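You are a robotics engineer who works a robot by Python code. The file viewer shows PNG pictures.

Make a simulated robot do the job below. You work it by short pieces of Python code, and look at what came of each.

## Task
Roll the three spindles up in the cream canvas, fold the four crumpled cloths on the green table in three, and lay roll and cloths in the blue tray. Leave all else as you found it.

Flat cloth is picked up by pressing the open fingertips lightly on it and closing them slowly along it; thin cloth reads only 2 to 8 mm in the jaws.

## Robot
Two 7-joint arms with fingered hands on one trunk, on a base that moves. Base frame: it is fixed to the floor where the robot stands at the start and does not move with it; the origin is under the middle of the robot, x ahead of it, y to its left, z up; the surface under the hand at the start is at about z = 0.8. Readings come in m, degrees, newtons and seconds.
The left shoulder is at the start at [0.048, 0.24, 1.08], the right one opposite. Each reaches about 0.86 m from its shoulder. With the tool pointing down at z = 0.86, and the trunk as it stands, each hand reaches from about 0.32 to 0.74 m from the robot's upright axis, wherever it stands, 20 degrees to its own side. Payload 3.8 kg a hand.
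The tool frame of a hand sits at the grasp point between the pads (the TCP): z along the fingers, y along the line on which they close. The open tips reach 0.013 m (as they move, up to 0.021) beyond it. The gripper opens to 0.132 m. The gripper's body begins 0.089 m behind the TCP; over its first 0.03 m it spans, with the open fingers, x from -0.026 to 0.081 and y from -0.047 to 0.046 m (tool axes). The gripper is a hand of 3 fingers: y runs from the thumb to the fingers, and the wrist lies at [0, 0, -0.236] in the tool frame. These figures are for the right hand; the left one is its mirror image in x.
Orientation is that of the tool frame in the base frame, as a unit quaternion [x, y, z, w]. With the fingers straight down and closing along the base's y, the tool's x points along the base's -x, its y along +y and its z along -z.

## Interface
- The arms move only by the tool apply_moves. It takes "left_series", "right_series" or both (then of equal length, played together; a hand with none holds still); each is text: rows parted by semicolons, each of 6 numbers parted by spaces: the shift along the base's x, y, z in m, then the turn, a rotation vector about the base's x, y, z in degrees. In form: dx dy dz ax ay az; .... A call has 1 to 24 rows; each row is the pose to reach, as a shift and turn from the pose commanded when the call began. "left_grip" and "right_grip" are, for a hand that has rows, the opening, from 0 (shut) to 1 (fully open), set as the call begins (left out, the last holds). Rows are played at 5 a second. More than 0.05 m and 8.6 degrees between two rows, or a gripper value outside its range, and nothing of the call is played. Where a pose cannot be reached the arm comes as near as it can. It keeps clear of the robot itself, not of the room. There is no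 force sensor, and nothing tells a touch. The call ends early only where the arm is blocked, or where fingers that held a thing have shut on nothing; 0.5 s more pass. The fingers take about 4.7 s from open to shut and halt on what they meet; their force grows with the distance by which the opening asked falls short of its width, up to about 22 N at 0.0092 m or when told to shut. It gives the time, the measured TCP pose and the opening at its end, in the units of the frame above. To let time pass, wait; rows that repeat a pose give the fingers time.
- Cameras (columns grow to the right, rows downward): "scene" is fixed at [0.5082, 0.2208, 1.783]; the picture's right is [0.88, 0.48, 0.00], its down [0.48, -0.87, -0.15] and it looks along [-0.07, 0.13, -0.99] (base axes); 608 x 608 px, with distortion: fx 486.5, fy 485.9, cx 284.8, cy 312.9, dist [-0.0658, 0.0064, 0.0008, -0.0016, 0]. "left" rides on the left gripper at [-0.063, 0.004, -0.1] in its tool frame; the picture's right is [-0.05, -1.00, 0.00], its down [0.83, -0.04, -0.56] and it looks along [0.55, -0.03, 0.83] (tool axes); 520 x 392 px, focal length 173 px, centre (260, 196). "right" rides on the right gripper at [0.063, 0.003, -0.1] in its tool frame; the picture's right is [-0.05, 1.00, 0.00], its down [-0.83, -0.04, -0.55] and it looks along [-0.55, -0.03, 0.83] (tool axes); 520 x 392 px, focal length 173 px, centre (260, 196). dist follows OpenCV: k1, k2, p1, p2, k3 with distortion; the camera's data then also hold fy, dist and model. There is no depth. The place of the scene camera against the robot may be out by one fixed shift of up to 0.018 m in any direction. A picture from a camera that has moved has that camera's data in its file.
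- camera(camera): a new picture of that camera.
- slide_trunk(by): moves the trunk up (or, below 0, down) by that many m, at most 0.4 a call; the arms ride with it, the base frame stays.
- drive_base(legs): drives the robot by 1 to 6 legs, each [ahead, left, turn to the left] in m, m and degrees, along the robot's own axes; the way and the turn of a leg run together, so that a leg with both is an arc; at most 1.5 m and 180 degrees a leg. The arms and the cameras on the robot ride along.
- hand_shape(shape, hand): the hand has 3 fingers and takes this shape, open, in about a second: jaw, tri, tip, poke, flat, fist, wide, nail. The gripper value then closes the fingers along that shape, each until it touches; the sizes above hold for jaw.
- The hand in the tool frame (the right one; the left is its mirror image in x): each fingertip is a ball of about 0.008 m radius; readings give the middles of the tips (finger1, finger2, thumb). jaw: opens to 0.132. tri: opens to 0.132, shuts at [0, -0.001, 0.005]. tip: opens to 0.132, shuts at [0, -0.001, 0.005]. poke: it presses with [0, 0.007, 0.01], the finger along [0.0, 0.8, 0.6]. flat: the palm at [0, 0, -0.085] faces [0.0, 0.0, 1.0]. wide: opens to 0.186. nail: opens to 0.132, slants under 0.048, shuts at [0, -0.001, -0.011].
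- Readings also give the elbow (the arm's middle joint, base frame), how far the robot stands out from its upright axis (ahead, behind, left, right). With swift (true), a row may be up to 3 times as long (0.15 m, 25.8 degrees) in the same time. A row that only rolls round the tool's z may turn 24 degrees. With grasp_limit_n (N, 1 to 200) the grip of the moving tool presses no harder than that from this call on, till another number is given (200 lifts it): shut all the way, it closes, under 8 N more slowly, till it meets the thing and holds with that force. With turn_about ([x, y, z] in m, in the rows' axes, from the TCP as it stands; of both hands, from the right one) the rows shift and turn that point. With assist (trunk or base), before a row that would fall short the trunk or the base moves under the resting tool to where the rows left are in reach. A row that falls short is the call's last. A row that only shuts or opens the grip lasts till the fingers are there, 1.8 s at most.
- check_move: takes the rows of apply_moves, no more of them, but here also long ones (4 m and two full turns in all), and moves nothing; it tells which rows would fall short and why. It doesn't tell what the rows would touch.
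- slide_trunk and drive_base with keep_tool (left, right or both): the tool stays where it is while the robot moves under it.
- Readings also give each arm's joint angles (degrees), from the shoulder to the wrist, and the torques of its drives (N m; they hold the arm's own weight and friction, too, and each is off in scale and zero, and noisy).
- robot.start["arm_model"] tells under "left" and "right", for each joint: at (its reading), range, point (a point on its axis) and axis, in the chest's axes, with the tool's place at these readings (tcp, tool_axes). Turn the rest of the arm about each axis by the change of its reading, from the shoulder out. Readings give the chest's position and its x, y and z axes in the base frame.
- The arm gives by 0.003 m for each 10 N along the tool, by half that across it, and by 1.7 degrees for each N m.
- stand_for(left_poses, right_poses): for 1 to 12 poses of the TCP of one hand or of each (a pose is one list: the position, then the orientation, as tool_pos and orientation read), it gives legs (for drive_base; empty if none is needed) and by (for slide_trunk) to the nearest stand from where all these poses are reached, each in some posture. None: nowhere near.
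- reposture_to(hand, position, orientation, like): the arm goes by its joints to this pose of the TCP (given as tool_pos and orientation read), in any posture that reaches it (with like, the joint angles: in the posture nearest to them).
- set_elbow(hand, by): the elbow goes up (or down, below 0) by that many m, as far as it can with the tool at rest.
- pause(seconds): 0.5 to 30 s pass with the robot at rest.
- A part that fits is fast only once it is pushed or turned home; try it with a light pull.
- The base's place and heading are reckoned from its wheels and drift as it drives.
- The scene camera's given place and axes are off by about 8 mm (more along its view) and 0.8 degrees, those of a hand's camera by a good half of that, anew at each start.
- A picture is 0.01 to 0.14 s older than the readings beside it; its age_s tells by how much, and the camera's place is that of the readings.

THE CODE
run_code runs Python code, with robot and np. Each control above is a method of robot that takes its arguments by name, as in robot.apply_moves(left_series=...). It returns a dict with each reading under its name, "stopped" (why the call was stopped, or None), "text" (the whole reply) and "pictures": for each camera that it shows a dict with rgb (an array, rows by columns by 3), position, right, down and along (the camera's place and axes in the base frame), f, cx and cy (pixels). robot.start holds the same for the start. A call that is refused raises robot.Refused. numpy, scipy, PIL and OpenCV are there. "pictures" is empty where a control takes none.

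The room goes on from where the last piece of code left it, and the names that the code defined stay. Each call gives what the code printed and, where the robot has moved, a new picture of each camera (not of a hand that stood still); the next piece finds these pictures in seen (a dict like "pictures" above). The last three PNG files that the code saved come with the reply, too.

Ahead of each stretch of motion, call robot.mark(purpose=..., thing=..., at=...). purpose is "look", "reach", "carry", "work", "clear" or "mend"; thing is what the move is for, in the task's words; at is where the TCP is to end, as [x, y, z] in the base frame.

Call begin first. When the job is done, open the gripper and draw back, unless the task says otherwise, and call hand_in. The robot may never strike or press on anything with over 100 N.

Request:
begin()

```text
The code runs in /workdir/runs/start0.
time_s: 0.0
left_tool_pos: [0.3248, 0.465, 1.0045]
left_orientation: [-0.003, 1.0, -0.002, 0.001]
left_opening: 0.1317
left_shape: jaw
left_fingertips: [[-0.0117, 0.0742, 0.0047], [0.0118, 0.0743, 0.0055], [0.0001, -0.0748, 0.0046]]
left_joint angles: [-54.1, 94.6, 99.4, 113.1, -69.1, 102.9, -66.5]
left_joint torques: [1.3, 0.32, 5.75, -1.44, -0.02, -0.04, 0.06]
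left_elbow: [0.0491, 0.553, 1.1629]
right_tool_pos: [0.3705, 0.0067, 0.9587]
right_orientation: [-0.001, 1.0, 0.004, 0.0]
right_opening: 0.1317
right_shape: jaw
right_fingertips: [[0.0107, 0.0738, 0.0048], [-0.012, 0.0742, 0.0049], [-0.0003, -0.0747, 0.0041]]
right_joint angles: [169.5, 39.7, -121.1, 114.3, -40.8, 54.5, 164.9]
right_joint torques: [10.28, 3.93, 3.81, -4.81, -0.13, 0.01, -0.13]
right_elbow: [0.286, -0.2379, 1.348]
trunk travel left (down, up): [-0.375, 0.107]
robot x, y, heading: [0.0015, 0.0029, 0.0]
stands out: [0.42, 0.28, 0.62, 0.31]
chest position: [0.0411, 0.0001, 1.0743]
chest axes: [[0.8928, 0.0, -0.4505], [0.0, 1.0, 0.0], [0.4505, 0.0, 0.8928]]
at 0 s; pictures: scene, right, left
```

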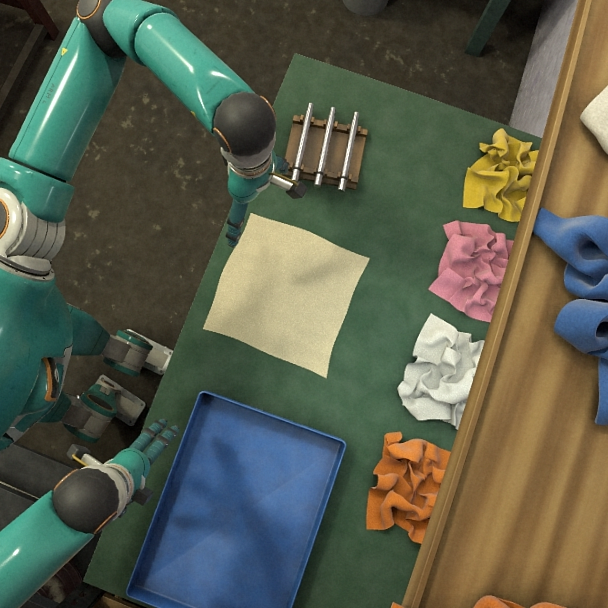

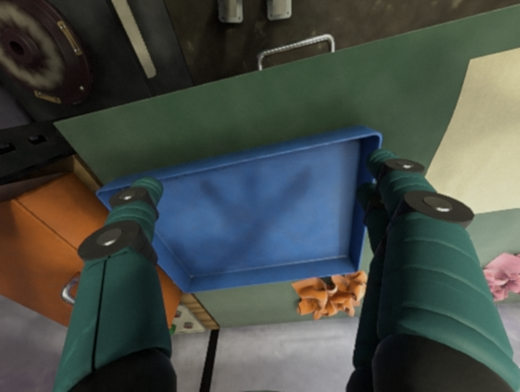

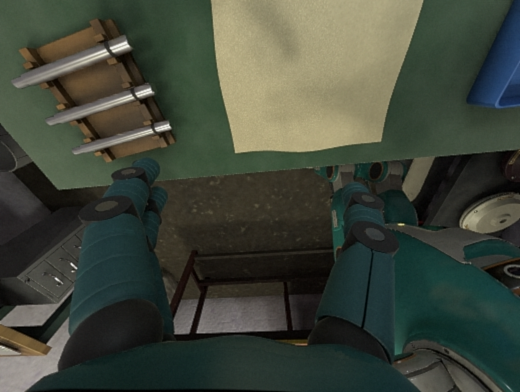

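```python
import numpy as np, cv2, json
from PIL import Image
s=robot.start
print(s.keys())
for k,v in s['pictures'].items():
    print(k,{a:(b if a!='rgb' else b.shape) for a,b in v.items()})
print(s['arm_model'])
print([m for m in dir(robot) if not m.startswith('_')])
im=s['pictures']['scene']['rgb']
Image.fromarray(im).resize((1216,1216),Image.LANCZOS).save('scene_big.png')
```

```text
dict_keys(['stopped', 'text', 'time_s', 'left_tool_pos', 'left_orientation', 'left_opening', 'left_shape', 'left_fingertips', 'left_joint angles', 'left_joint torques', 'left_elbow', 'right_tool_pos', 'right_orientation', 'right_opening', 'right_shape', 'right_fingertips', 'right_joint angles', 'right_joint torques', 'right_elbow', 'trunk travel left (down, up)', 'robot x, y, heading', 'stands out', 'chest position', 'chest axes', 'pictures', 'arm_model'])
scene {'position': array([0.5082, 0.2208, 1.783 ]), 'right': array([0.876 , 0.4824, 0.    ]), 'down': array([ 0.4771, -0.8664, -0.1476]), 'along': array([-0.0712,  0.1293, -0.989 ]), 'f': 486.5, 'cx': 284.8, 'cy': 312.9, 'fy': 485.9, 'dist': array([-0.0658,  0.0064,  0.0008, -0.0016,  0.    ]), 'model': 'radial', 'age_s': 0.092, 'rgb': (608, 608, 3)}
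right {'position': array([0.307 , 0.0092, 1.0589]), 'right': array([0.0511, 0.9987, 0.0082]), 'down': array([ 0.8309, -0.0471,  0.5544]), 'along': array([ 0.554 , -0.0216, -0.8322]), 'f': 172.9, 'cx': 260.0, 'cy': 196.0, 'age_s': 0.04, 'rgb': (392, 520, 3)}
left {'position': array([0.3884, 0.4695, 1.1047]), 'right': array([ 0.0575, -0.9983,  0.0045]), 'down': array([-0.8315, -0.0454,  0.5536]), 'along': array([-0.5525, -0.0356, -0.8327]), 'f': 172.9, 'cx': 260.0, 'cy': 196.0, 'age_s': 0.045, 'rgb': (392, 520, 3)}
{'left': {'at': [-54.07, 94.62, 99.4, 113.14, -69.1, 102.88, -66.53], 'range': [[-66.0, 170.0], [-23.0, 147.0], [-147.0, 147.0], [2.0, 144.0], [-164.0, 164.0], [-115.0, 115.0], [-172.0, 172.0]], 'point': [[0.02, 0.1739, 0.0], [0.0035, 0.2404, 0.0081], [-0.0136, 0.3343, 0.0241], [-0.0331, 0.5532, 0.0833], [0.0365, 0.5432, 0.154], [0.1778, 0.4659, 0.2765], [0.2027, 0.4656, 0.2275]], 'axis': [[0.0, -0.9553, -0.2955], [0.5868, 0.2393, -0.7735], [0.1762, -0.9702, -0.1664], [0.708, 0.2424, -0.6633], [-0.6981, 0.382, -0.6056], [0.3522, 0.9196, 0.1741], [-0.4522, 0.0043, 0.8919]], 'slides': [False, False, False, False, False, False, False], 'tcp': [0.2847, 0.4648, 0.0657], 'tool_axes': [[-0.8919, -0.0059, -0.4521], [-0.0033, 1.0, -0.0065], [0.4522, -0.0043, -0.8919]]}, 'right': {'at': [169.45, 39.7, -121.05, 114.28, -40.8, 54.49, 164.86], 'range': [[-66.0, 170.0], [-23.0, 147.0], [-147.0, 147.0], [2.0, 144.0], [-164.0, 164.0], [-115.0, 115.0], [-172.0, 172.0]], 'point': [[0.02, -0.1739, 0.0], [0.0237, -0.231, 0.0386], [0.0401, -0.2404, 0.1335], [0.095, -0.238, 0.3544], [0.1491, -0.1553, 0.3408], [0.2397, 0.0047, 0.2563], [0.2644, 0.0051, 0.2072]], 'axis': [[0.0, -0.9553, 0.2955], [0.9831, -0.0541, -0.1749], [0.1691, -0.0974, 0.9808], [-0.806, 0.559, 0.1945], [0.4475, 0.7907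, -0.4178], [-0.8633, 0.26, -0.4326], [0.4499, 0.0081, -0.893]], 'slides': [False, False, False, False, False, False, False], 'tcp': [0.346, 0.0066, 0.0452], 'tool_axes': [[-0.893, -0.0012, -0.45], [-0.0047, 1.0, 0.0066], [0.4499, 0.0081, -0.893]]}}
['Refused', 'start']
at 0 s; pictures: scene_big.png
```

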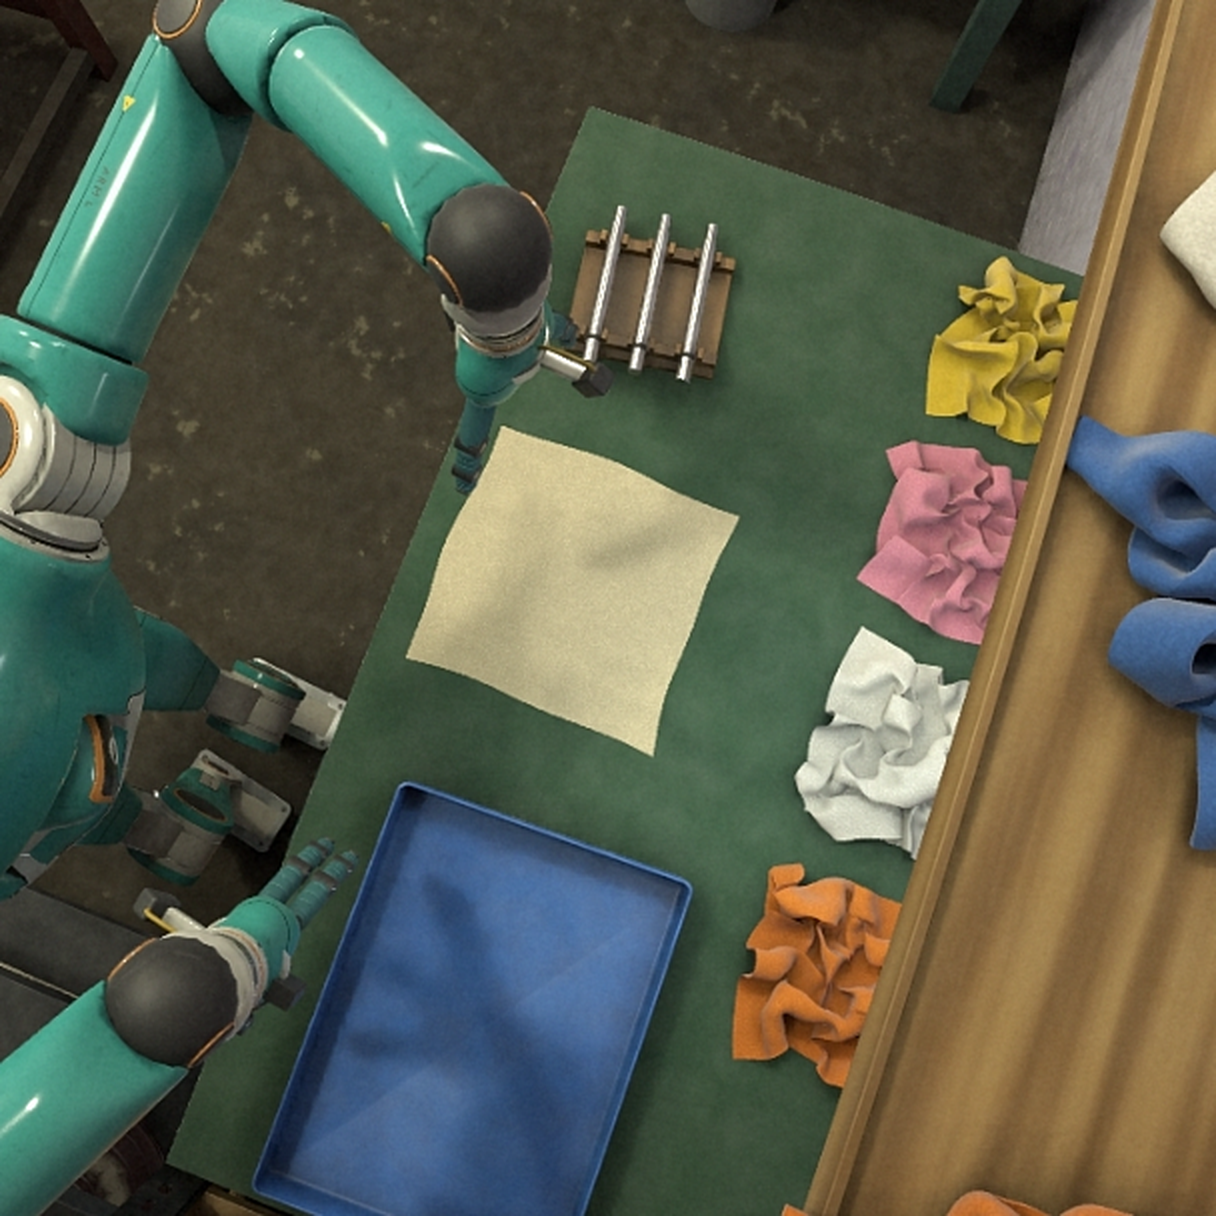

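```python
from scipy.spatial.transform import Rotation as Rot
from PIL import ImageDraw
def K_(c): return np.array([[c['f'],0,c['cx']],[0,c.get('fy',c['f']),c['cy']],[0,0,1.]])
def Rm(c): return np.array([c['right'],c['down'],c['along']],float)
def proj(c,P):
    P=np.atleast_2d(np.array(P,float))
    q=(P-c['position'])@Rm(c).T
    x=q[:,0]/q[:,2]; y=q[:,1]/q[:,2]
    if 'dist' in c:
        k1,k2,p1,p2,k3=c['dist']; r2=x*x+y*y
        rad=1+k1*r2+k2*r2**2+k3*r2**3
        x,y=x*rad+2*p1*x*y+p2*(r2+2*x*x), y*rad+p1*(r2+2*y*y)+2*p2*x*y
    u=c['f']*x+c['cx']; v=c.get('fy',c['f'])*y+c['cy']
    u[q[:,2]<=0]=-1e4
    return np.c_[u,v]
def ray(c,uv):
    uv=np.atleast_2d(np.array(uv,float))
    n=cv2.undistortPoints(uv.reshape(-1,1,2),K_(c),np.array(c.get('dist',np.zeros(5)),float)).reshape(-1,2)
    d=np.c_[n,np.ones(len(n))]@Rm(c)
    return d/np.linalg.norm(d,axis=1)[:,None]
def bp(c,uv,z=0.8):
    d=ray(c,uv); t=(z-c['position'][2])/d[:,2]
    return np.array(c['position'])+d*t[:,None]
def tri(cs,uvs):
    A=np.zeros((3,3));b=np.zeros(3)
    for c,uv in zip(cs,uvs):
        d=ray(c,uv)[0]; M=np.eye(3)-np.outer(d,d); A+=M; b+=M@c['position']
    P=np.linalg.solve(A,b)
    return P,[np.round(proj(c,P)[0]-uv,1) for c,uv in zip(cs,uvs)]
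def ortho(c,xr=(0.2,1.05),yr=(-0.45,0.8),z=0.8,res=0.001,grid=0.05,name=None,pts=None):
    # image: up = +x, left = +y
    xs=np.arange(xr[1],xr[0],-res); ys=np.arange(yr[1],yr[0],-res)
    X,Y=np.meshgrid(xs,ys,indexing='ij')
    uv=proj(c,np.c_[X.ravel(),Y.ravel(),np.full(X.size,z)]).astype(np.float32)
    im=cv2.remap(np.ascontiguousarray(c['rgb']),uv[:,0].reshape(X.shape),uv[:,1].reshape(X.shape),cv2.INTER_CUBIC)
    if name is None: return im
    I=Image.fromarray(im).convert('RGBA'); O=Image.new('RGBA',I.size,(0,0,0,0)); d=ImageDraw.Draw(O)
    if grid:
        for x in np.arange(np.ceil(xr[0]/grid)*grid,xr[1],grid):
            r=(xr[1]-x)/res; d.line([(0,r),(I.size[0],r)],fill=(255,255,255,50)); d.text((2,r-11),'%.2f'%x,fill=(255,255,0,255))
        for y in np.arange(np.ceil(yr[0]/grid)*grid,yr[1],grid):
            r=(yr[1]-y)/res; d.line([(r,0),(r,I.size[1])],fill=(255,255,255,50)); d.text((r+2,2),'%.2f'%y,fill=(255,255,0,255))
    if pts is not None:
        for p in pts:
            u=(yr[1]-p[1])/res; v=(xr[1]-p[0])/res
            d.ellipse([u-3,v-3,u+3,v+3],outline=(255,0,0,255))
    Image.alpha_composite(I,O).convert('RGB').save(name)
    return im
def crop(c,box,sc,name):
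    I=Image.fromarray(c['rgb']).crop(box); I=I.resize((I.size[0]*sc,I.size[1]*sc),Image.BICUBIC); I.save(name)
P0=s['pictures']
ortho(P0['scene'],name='o.png')
for k in ['left','right']:
    Image.fromarray(P0[k]['rgb']).resize((1560,1176),Image.BICUBIC).save(k+'.png')
```

```text
at 0 s; pictures: o.png, left.png, right.png
```

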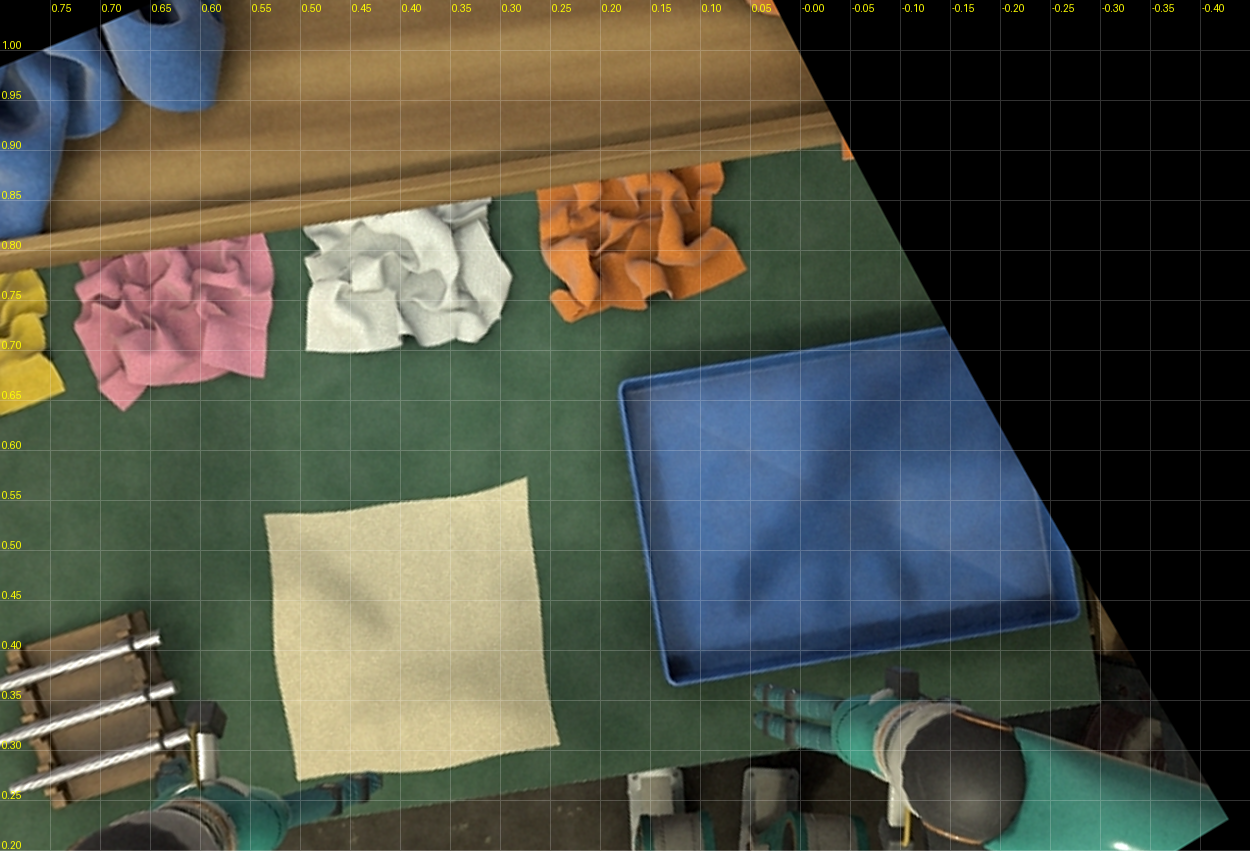

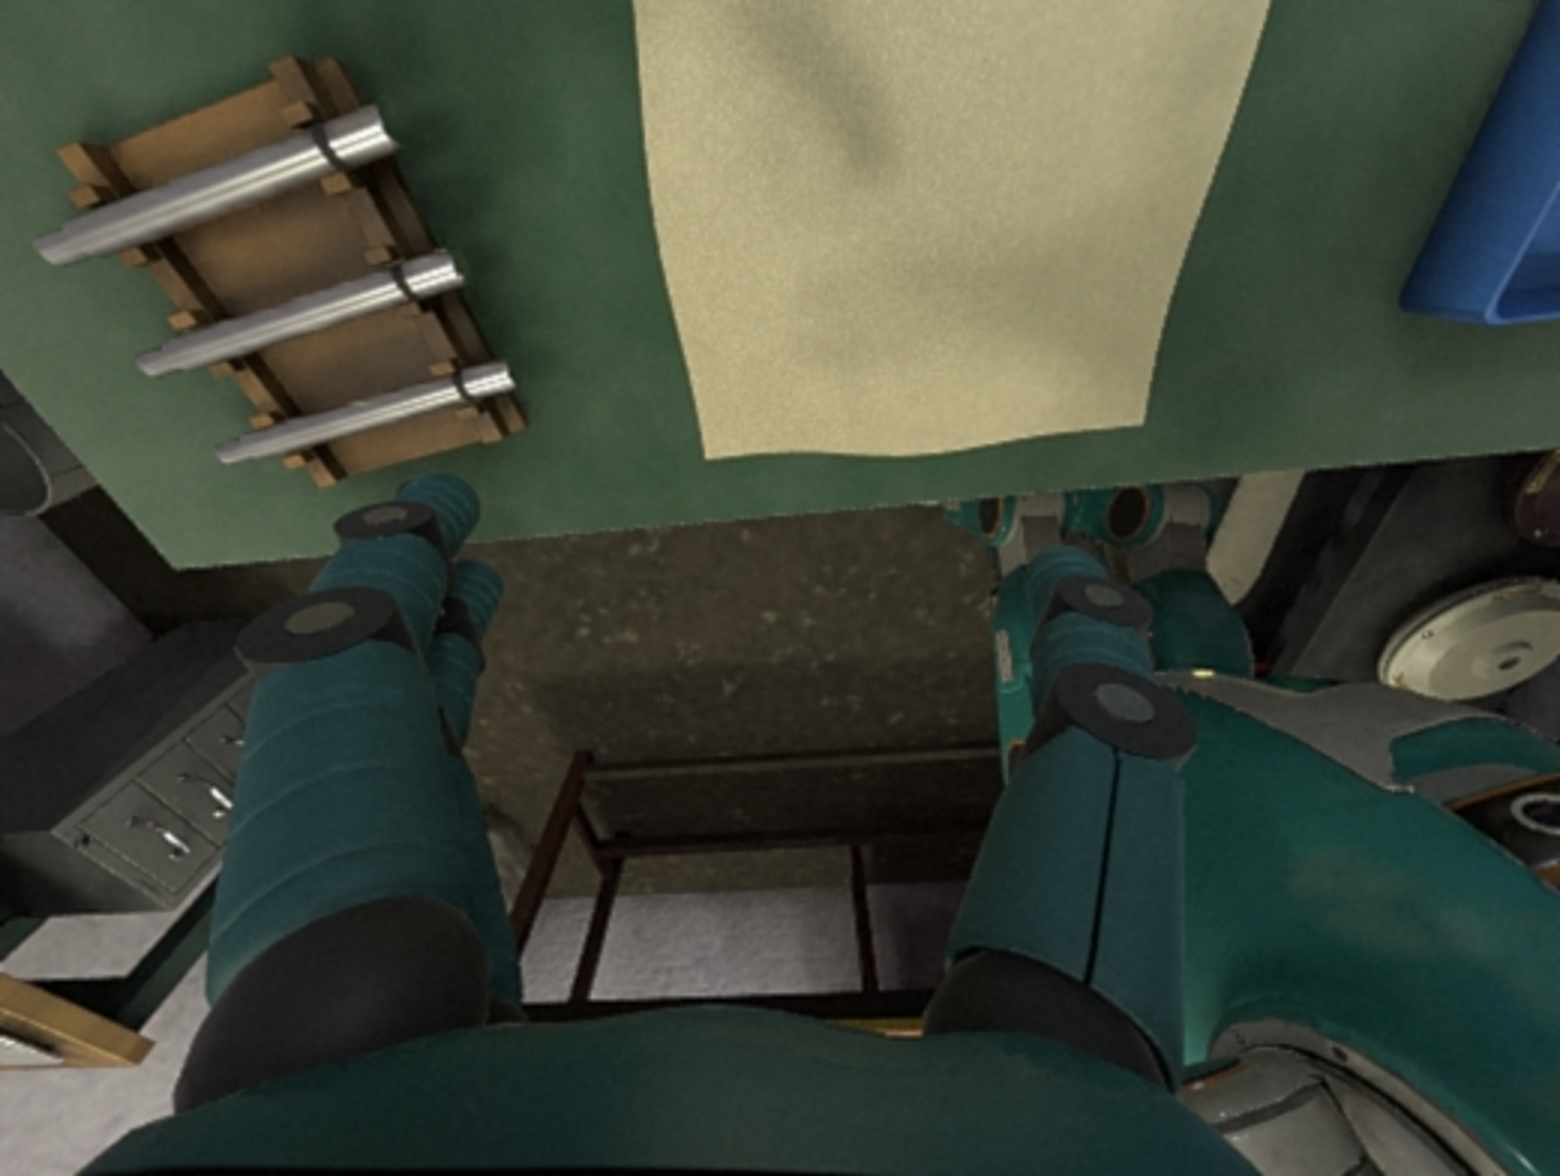

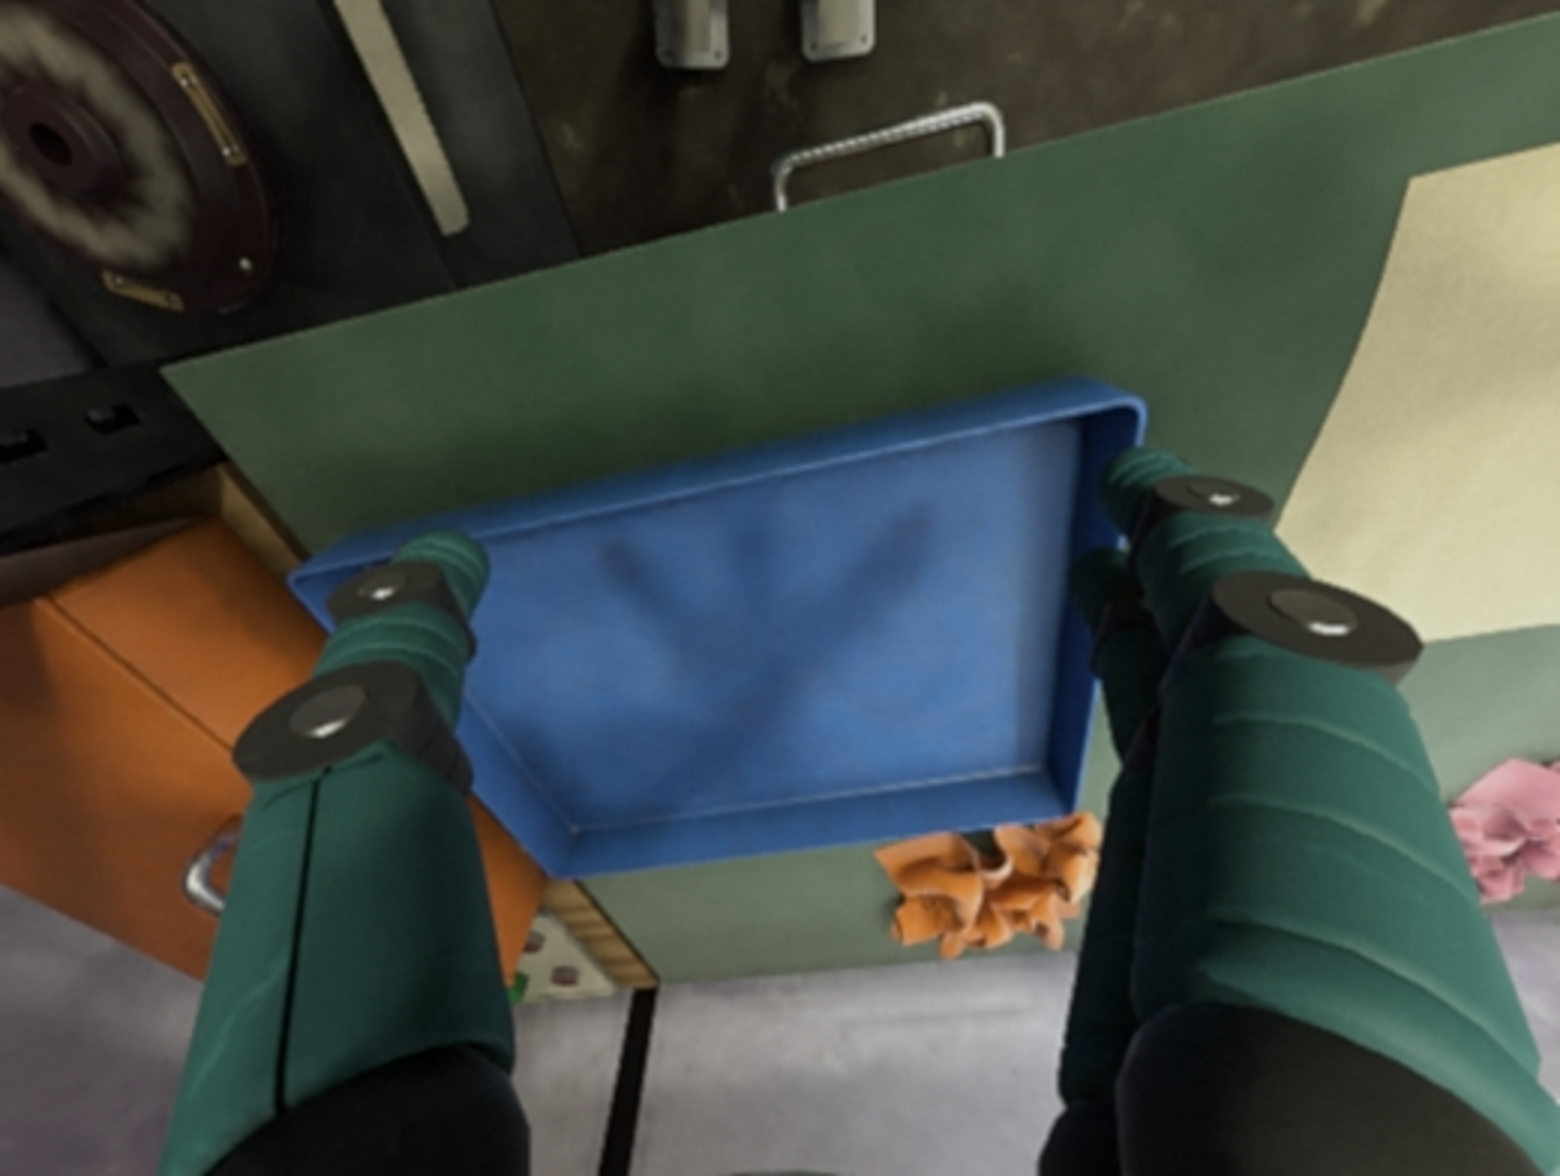

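```python
S,L,R=P0['scene'],P0['left'],P0['right']
def f2(u,v): return np.array([(u+.5)/2-.5,(v+.5)/2-.5])
def f3(u,v): return np.array([(u+.5)/3-.5,(v+.5)/3-.5])
print('canvas NL',tri([S,L],[f2(501,427),f3(705,459)]))
print('canvas NR',tri([S,L],[f2(406,657),f3(1144,424)]))
print('canvas NR',tri([S,R],[f2(406,657),f3(1410,179)]))
print('canvas NR',tri([L,R],[f3(1144,424),f3(1410,179)]))
print('table NL',tri([S,L],[f2(592,107),f3(177,569)]))
print('table NR',tri([S,R],[f2(167,1163),f3(160,368)]))
print('tray NL rim',tri([S,R],[f2(403,785),f3(1142,400)]))
print('tray NL rim',tri([S,L],[f2(403,785),f3(1490,321)]))
print('tray NR rim',tri([S,R],[f2(255,1188),f3(289,579)]))
print('tray FL rim',tri([S,R],[f2(691,885),f3(1073,812)]))
print('orange corner',tri([S,R],[f2(733,1058),f3(875,853)]))
for nm,a,b in [('sp far R',(683,379),(388,128)),('sp far L',(713,225),(42,249)),('mid R',(635,370),(458,268)),('mid L',(667,214),(141,365)),('near R',(590,360),(510,376)),('near L',(622,206),(220,453))]:
    print(nm,tri([S,L],[f2(*a),f3(*b)]))
print('wall right',bp(R,[f3(660,982),f3(1080,950)]))
ortho(S,xr=(0.15,0.95),yr=(0.2,1.1),name='o.png')
crop(S,(270,85,390,205),8,'rack.png')
crop(L,(0,0,200,180),6,'rackL.png')
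```

```text
canvas NL (array([0.25944651, 0.5143989 , 0.75108856]), [array([0.1, 0.3]), array([-0.2,  0.3])])
canvas NR (array([0.30669137, 0.24115238, 0.78605933]), [array([1.3, 0.8]), array([-0.6,  1.8])])
canvas NR (array([0.3045318 , 0.24166324, 0.81794081]), [array([-2.1, -1.8]), array([-4.8,  6.1])])
canvas NR (array([0.30646666, 0.25470737, 0.80444155]), [array([-2.1,  4.6]), array([-5.8,  8.3])])
table NL (array([0.16400374, 0.90017333, 0.77671939]), [array([ 0.1, -0. ]), array([0.1, 0.1])])
table NR (array([ 0.34441735, -0.31904154,  0.76380719]), [array([0.3, 0. ]), array([-0.6, -0.4])])
tray NL rim (array([0.36961453, 0.13781534, 0.86055517]), [array([-2.4, -3.9]), array([-6.2,  6.8])])
tray NL rim (array([0.37534946, 0.13127852, 0.83185034]), [array([1. , 0.5]), array([-0.8,  1.7])])
tray NR rim (array([ 0.44041495, -0.26161681,  0.82438943]), [array([ 1.9, -0.8]), array([-3. , -0.7])])
tray FL rim (array([0.65416223, 0.19042599, 0.84571557]), [array([-0.5, -5.2]), array([-4.2,  2.1])])
orange corner (array([0.77761071, 0.0640428 , 0.80087761]), [array([ 0.9, -5.4]), array([-3.4,  1.5])])
sp far R (array([0.4175418 , 0.62855164, 0.82897676]), [array([0.1, 0.5]), array([-0.7,  0.5])])
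sp far L (array([0.36481033, 0.8065051 , 0.8195366 ]), [array([0.9, 0.7]), array([0.5, 2. ])])
mid R (array([0.37075582, 0.60999968, 0.836839  ]), [array([0.2, 0.5]), array([-0.5,  0.7])])
mid L (array([0.31440499, 0.79741776, 0.81434629]), [array([1.1, 0.5]), array([0.9, 1.9])])
near R (array([0.31940515, 0.61068654, 0.8063472 ]), [array([0.7, 0. ]), array([0.5, 0.9])])
near L (array([0.26634627, 0.78522332, 0.81023688]), [array([1.5, 0.3]), array([1.4, 1.8])])
wall right [[ 1.0395746  -0.17228835  0.8       ]
 [ 0.9880589   0.31481433  0.8       ]]
at 0 s; pictures: o.png, rack.png, rackL.png
```

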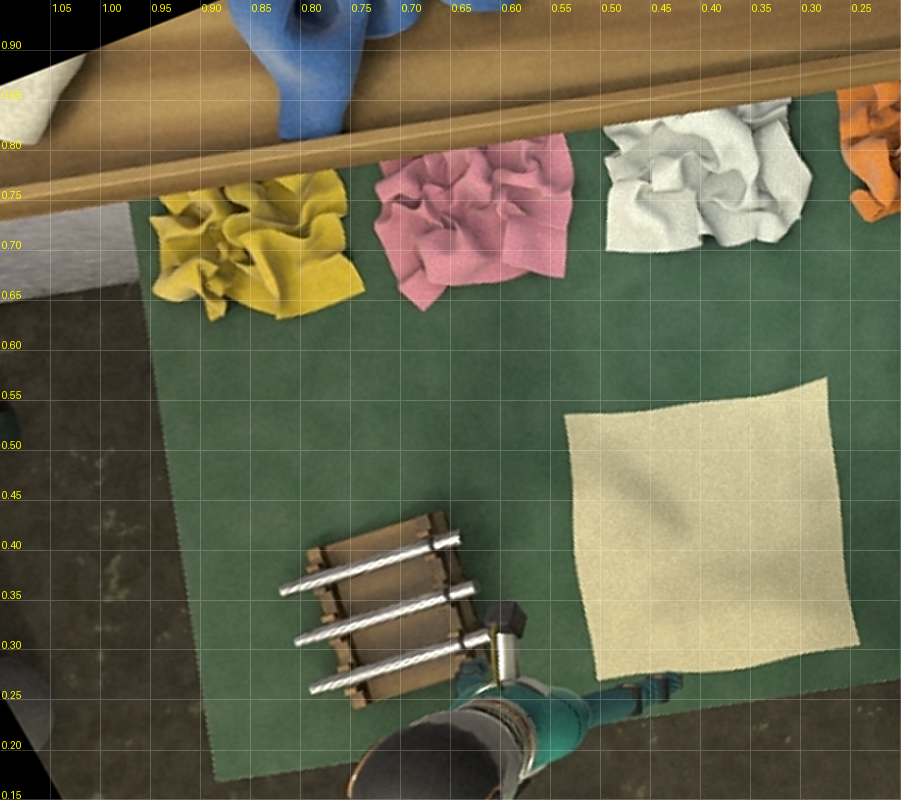

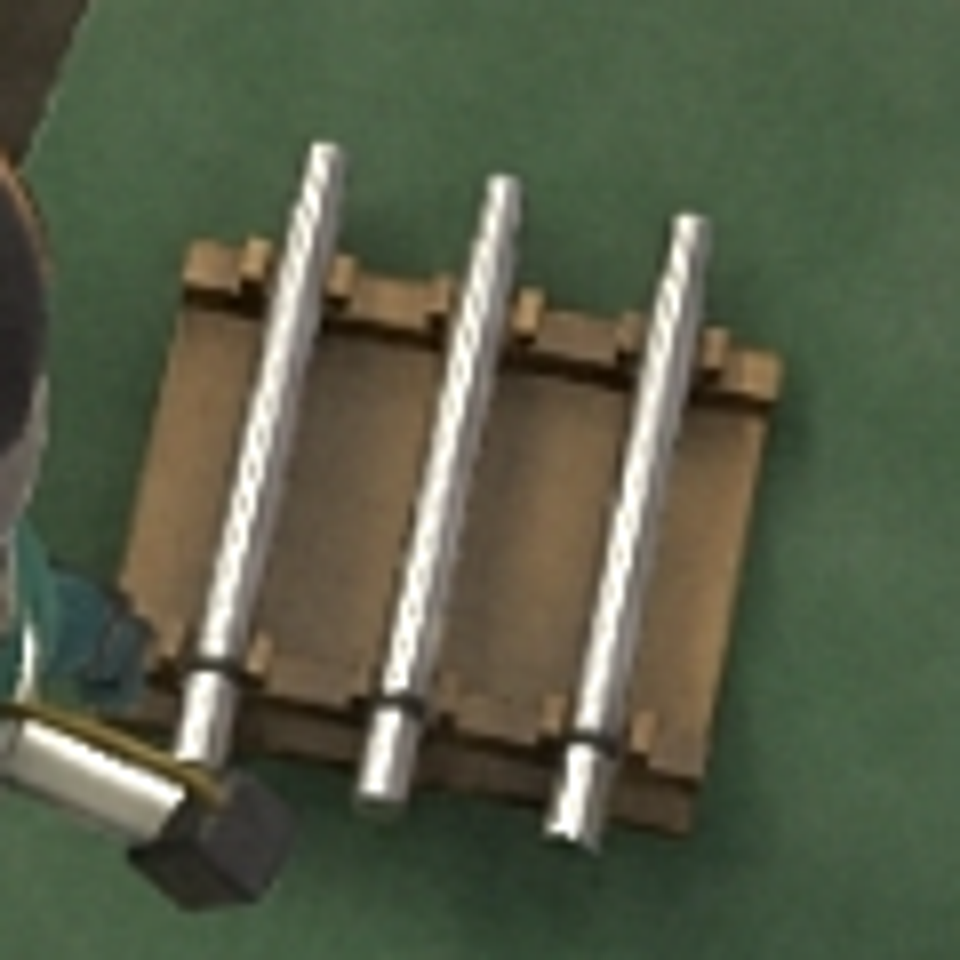

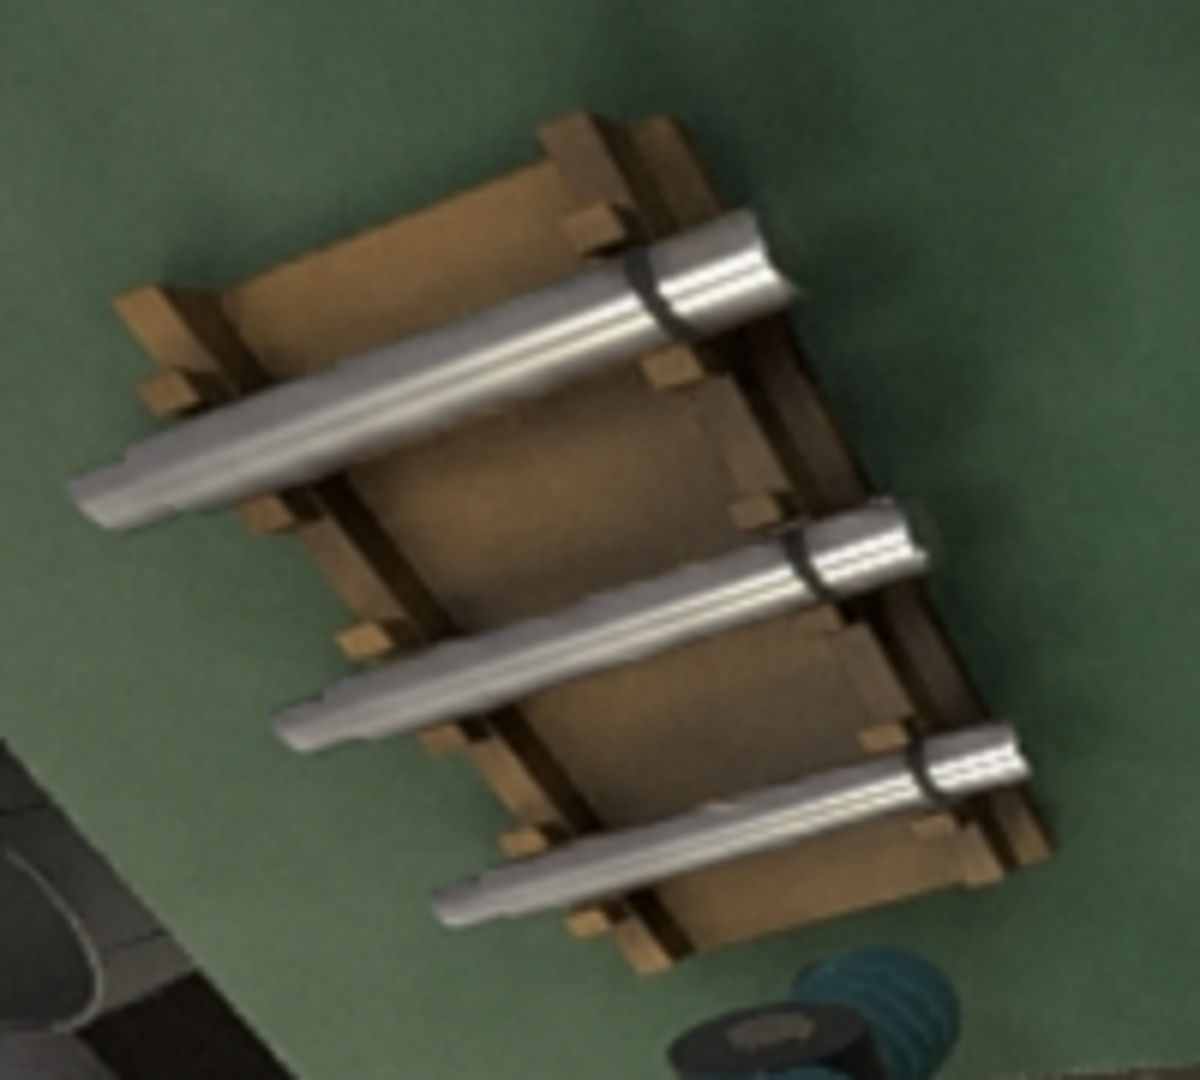

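```python
import time
from scipy.optimize import least_squares
AM=s['arm_model']
def fk_chest(h,q,full=False):
    m=AM[h]; Rr=np.eye(3); t=np.zeros(3); pts=[]
    for i in range(7):
        a=np.array(m['axis'][i],float); a/=np.linalg.norm(a); p=np.array(m['point'][i])
        pts.append(Rr@p+t)
        Ri=Rot.from_rotvec(a*np.radians(q[i]-m['at'][i])).as_matrix()
        t=Rr@(p-Ri@p)+t; Rr=Rr@Ri
    P=Rr@np.array(m['tcp'])+t; T=Rr@np.array(m['tool_axes']).T
    return (P,T,np.array(pts)) if full else (P,T)
CH=(np.array(s['chest position']),np.array(s['chest axes']).T)
def fk(h,q,ch=None):
    ch=ch or CH
    P,T,pts=fk_chest(h,q,True)
    return ch[0]+ch[1]@P, ch[1]@T, ch[0]+pts@ch[1].T
for h in ['left','right']:
    P,T,pts=fk(h,s[h+'_joint angles']); print(P.round(4),T.round(3),pts.round(3))
    P,T,pts=fk_chest(h,np.zeros(7),True); print('zero',P.round(3),T.round(2),pts.round(3))
def toolR(yaw,pitch=0,roll=0):
    # fingers down; tool y points along heading 'yaw' (deg from +x); pitch>0: fingers point forward(+x); roll>0: fingers point to +y
    y=np.array([np.cos(np.radians(yaw)),np.sin(np.radians(yaw)),0]); z=np.array([0,0,-1.]); x=np.cross(y,z)
    M=np.c_[x,y,z]
    return Rot.from_euler('x',roll,degrees=True).as_matrix()@Rot.from_euler('y',-pitch,degrees=True).as_matrix()@M
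def ik(h,P,T,q0=None,ch=None,n=1,seed=0):
    rg=np.array(AM[h]['range']); mid=rg.mean(1); half=(rg[:,1]-rg[:,0])/2
    rs=np.random.RandomState(seed); out=[]
    for k in range(n):
        q=np.array(q0,float) if (q0 is not None and k==0) else mid+half*rs.uniform(-.7,.7,7)
        q=np.clip(q,rg[:,0]+.5,rg[:,1]-.5)
        def f(q):
            p,t,_=fk(h,q,ch)
            return np.r_[(p-P)*1000,Rot.from_matrix(t@T.T).as_rotvec()*200,((q-mid)/half)**3*1.0]
        r=least_squares(f,q,bounds=(rg[:,0],rg[:,1]),max_nfev=60)
        e=np.linalg.norm(r.fun[:6]); marg=np.min(np.minimum(r.x-rg[:,0],rg[:,1]-r.x))
        out.append((e,marg,r.x))
    return out
t0=time.time()
for yaw in [0,-45,-90,45,90,180]:
  for pitch in [0,30]:
    for x in [0.36,0.55,0.75]:
        o=ik('right',np.array([x,-0.13,0.80]),toolR(yaw,pitch),q0=[40,40,0,70,0,0,0],n=3)
        o=sorted(o,key=lambda a:(a[0]>1,-a[1] if a[0]<=1 else a[0]))[0]
        print(yaw,pitch,x,'err %.1f marg %.0f'%o[:2],o[2].round(0),fk('right',o[2])[2][3].round(2))
print(time.time()-t0)
```

```text
[0.3247 0.4652 1.0047] [[-1.    -0.008  0.001]
 [-0.008  1.    -0.004]
 [-0.001 -0.004 -1.   ]] [[0.059 0.174 1.065]
 [0.048 0.24  1.08 ]
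 [0.04  0.334 1.102]
 [0.049 0.553 1.164]
 [0.143 0.543 1.195]
 [0.324 0.466 1.241]
 [0.325 0.466 1.186]]
zero [ 0.02   0.243 -0.856] [[-0.  1. -0.]
 [ 1.  0.  0.]
 [ 0. -0. -1.]] [[ 0.02   0.174  0.   ]
 [ 0.02   0.243  0.   ]
 [ 0.02   0.243 -0.097]
 [ 0.05   0.243 -0.322]
 [ 0.02   0.243 -0.418]
 [ 0.02   0.243 -0.62 ]
 [ 0.02   0.243 -0.675]]
[0.3704 0.0064 0.9588] [[-1.    -0.    -0.   ]
 [-0.     1.     0.007]
 [ 0.     0.007 -1.   ]] [[ 0.059 -0.174  1.065]
 [ 0.08  -0.231  1.098]
 [ 0.137 -0.24   1.175]
 [ 0.285 -0.238  1.348]
 [ 0.328 -0.155  1.312]
 [ 0.371  0.005  1.195]
 [ 0.37   0.005  1.14 ]]
zero [ 0.02  -0.243 -0.856] [[-0.  1. -0.]
 [ 1.  0. -0.]
 [-0. -0. -1.]] [[ 0.02  -0.174  0.   ]
 [ 0.02  -0.243  0.   ]
 [ 0.02  -0.243 -0.097]
 [ 0.05  -0.243 -0.322]
 [ 0.02  -0.243 -0.418]
 [ 0.02  -0.243 -0.62 ]
 [ 0.02  -0.243 -0.675]]
0 0 0.36 err 0.0 marg 10 [100.  64. -75. 134.  84. -84.  93.] [ 0.35 -0.43  1.07]
0 0 0.55 err 0.0 marg 27 [101.  53. -70.  91.  85. -88.  61.] [ 0.38 -0.37  1.05]
0 0 0.75 err 31.7 marg 9 [110.  18. -30.  11.  44. -83.  13.] [ 0.41 -0.18  1.06]
0 30 0.36 err 25.6 marg 0 [  26.  -23.  -20.  144.  -43. -115.   -7.] [ 0.07 -0.1   0.77]
0 30 0.55 err 0.0 marg 25 [ 126.   59. -112.  119.   57.  -59.  101.] [ 0.37 -0.38  1.16]
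0 30 0.75 err 0.0 marg 40 [ 91.  35. -46.  63.  44. -75.  41.] [ 0.39 -0.3   0.98]
-45 0 0.36 err 0.0 marg 10 [ 96.  63. -70. 134.  83. -88. 138.] [ 0.35 -0.43  1.05]
-45 0 0.55 err 0.0 marg 39 [113.  55. -89.  91. -84.  76. -74.] [ 0.38 -0.37  1.11]
-45 0 0.75 err 31.7 marg 9 [114.  20. -87.  11. 101. -78.  60.] [ 0.41 -0.18  1.06]
-45 30 0.36 err 25.6 marg 0 [  26.  -23.  -20.  144.  -43. -115.   38.] [ 0.07 -0.1   0.77]
-45 30 0.55 err 0.0 marg 25 [ 93.  59. -70. 119.  50. -82. 128.] [ 0.35 -0.42  1.03]
-45 30 0.75 err 0.0 marg 52 [ 107.   42.  -81.   63. -112.   60.  -82.] [ 0.4  -0.31  1.06]
-90 0 0.36 err 0.1 marg 9 [106.  65. -82. 135. -95.  80.   4.] [ 0.35 -0.42  1.09]
-90 0 0.55 err 0.0 marg 39 [113.  55. -89.  91. -84.  76. -29.] [ 0.38 -0.37  1.11]
-90 0 0.75 err 31.7 marg 9 [111.  11.  50.  11. -34. -84.  96.] [ 0.41 -0.18  1.06]
-90 30 0.36 err 25.5 marg 0 [  26.  -23.  -20.  144.  -43. -115.   83.] [ 0.07 -0.1   0.77]
-90 30 0.55 err 0.0 marg 25 [ 101.   61.  -80.  119. -128.   76.   -2.] [ 0.36 -0.41  1.06]
-90 30 0.75 err 0.0 marg 56 [ 110.   43.  -87.   63. -108.   57.  -36.] [ 0.4  -0.31  1.07]
45 0 0.36 err 0.0 marg 10 [ 95.  63. -70. 134.  83. -88.  48.] [ 0.35 -0.43  1.05]
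45 0 0.55 err 0.0 marg 36 [110.  55. -85.  91.  93. -79.  16.] [ 0.38 -0.37  1.09]
45 0 0.75 err 31.7 marg 9 [114.  20. -86.  11. 100. -78. -30.] [ 0.41 -0.18  1.06]
45 30 0.36 err 25.6 marg 0 [  26.  -23.  -20.  144.  -43. -115.  -52.] [ 0.07 -0.1   0.77]
45 30 0.55 err 0.0 marg 25 [ 91.  59. -68. 119.  49. -83.  37.] [ 0.35 -0.42  1.02]
45 30 0.75 err 0.0 marg 50 [101.  41. -69.  63.  60. -65.   5.] [ 0.4  -0.31  1.03]
90 0 0.36 err 0.0 marg 10 [102.  64. -78. 134.  84. -83.   4.] [ 0.35 -0.43  1.08]
90 0 0.55 err 0.0 marg 29 [103.  53. -73.  91.  87. -86. -29.] [ 0.38 -0.37  1.06]
90 0 0.75 err 31.7 marg 9 [112.  20. -66.  11.  81. -80. -75.] [ 0.41 -0.18  1.06]
90 30 0.36 err 34.0 marg 0 [  79.   47.  -61.  144.   46. -115.   10.] [ 0.34 -0.38  0.94]
90 30 0.55 err 0.0 marg 26 [ 82.  55. -56. 118.  46. -89. -14.] [ 0.34 -0.41  0.98]
90 30 0.75 err 0.0 marg 45 [ 96.  39. -58.  63.  53. -70. -44.] [ 0.39 -0.31  1.  ]
180 0 0.36 err 0.0 marg 9 [107.  65. -83. 135. -95.  79.  94.] [ 0.35 -0.42  1.1 ]
180 0 0.55 err 0.0 marg 39 [113.  55. -89.  91. -84.  76.  61.] [ 0.38 -0.37  1.11]
180 0 0.75 err 31.8 marg 9 [ 115.   20. -101.   11.  -65.   76.   14.] [ 0.41 -0.18  1.06]
180 30 0.36 err 33.9 marg 0 [  79.   47.  -61.  144. -134.  115.  100.] [ 0.34 -0.38  0.94]
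180 30 0.55 err 0.0 marg 25 [ 102.   61.  -82.  119. -128.   75.   88.] [ 0.36 -0.41  1.07]
180 30 0.75 err 0.0 marg 56 [ 110.   43.  -87.   63. -108.   57.   54.] [ 0.4  -0.31  1.07]
7.056015491485596
at 0 s; pictures: none, as the robot has not moved
```

```python
a=ortho(S,xr=(-1.0,1.2),yr=(-0.9,1.7),z=0,res=0.003,grid=0.2,name='fs.png')
b=ortho(L,xr=(-1.4,0.8),yr=(-0.9,1.7),z=0,res=0.003,grid=0.2,name='fl.png')
ortho(R,xr=(-0.4,1.2),yr=(-1.2,0.8),z=0,res=0.003,grid=0.2,name='fr.png')
TH=np.radians(8.4); RT=Rot.from_euler('z',TH).as_matrix()
def W(p): return RT@np.array(p,float)       # table frame -> base frame
def Tb(p): return (np.array(p,float))@RT     # base -> table frame
for z in (0.77,0.78,0.79,0.80):
    print(z,'L',Tb(bp(L,[f3(705,459),f3(1144,424),f3(177,569),f3(1550,449)],z)).round(3).tolist())
    print(z,'S',Tb(bp(S,[f2(501,427),f2(406,657),f2(592,107),f2(167,1163)],z)).round(3).tolist())
    print(z,'R',Tb(bp(R,[f3(1410,179),f3(160,368),f3(1550,14)],z)).round(3).tolist())
```

```text
0.77 L [[0.339, 0.467, 0.77], [0.336, 0.183, 0.77], [0.291, 0.876, 0.77], [0.295, -0.09, 0.77]]
0.77 S [[0.335, 0.466, 0.77], [0.332, 0.195, 0.77], [0.292, 0.871, 0.77], [0.295, -0.363, 0.77]]
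0.77 R [[0.337, 0.244, 0.77], [0.295, -0.359, 0.77], [0.291, 0.274, 0.77]]
0.78 L [[0.342, 0.465, 0.78], [0.34, 0.189, 0.78], [0.296, 0.862, 0.78], [0.3, -0.076, 0.78]]
0.78 S [[0.337, 0.462, 0.78], [0.334, 0.195, 0.78], [0.294, 0.864, 0.78], [0.297, -0.358, 0.78]]
0.78 R [[0.336, 0.234, 0.78], [0.295, -0.347, 0.78], [0.292, 0.263, 0.78]]
0.79 L [[0.346, 0.463, 0.79], [0.343, 0.196, 0.79], [0.3, 0.848, 0.79], [0.304, -0.061, 0.79]]
0.79 S [[0.339, 0.459, 0.79], [0.336, 0.194, 0.79], [0.297, 0.857, 0.79], [0.3, -0.353, 0.79]]
0.79 R [[0.335, 0.224, 0.79], [0.296, -0.336, 0.79], [0.292, 0.252, 0.79]]
0.8 L [[0.349, 0.462, 0.8], [0.347, 0.203, 0.8], [0.305, 0.834, 0.8], [0.309, -0.046, 0.8]]
0.8 S [[0.341, 0.456, 0.8], [0.338, 0.194, 0.8], [0.299, 0.85, 0.8], [0.302, -0.348, 0.8]]
0.8 R [[0.334, 0.215, 0.8], [0.296, -0.325, 0.8], [0.293, 0.242, 0.8]]
at 0 s; pictures: fs.png, fl.png, fr.png
```

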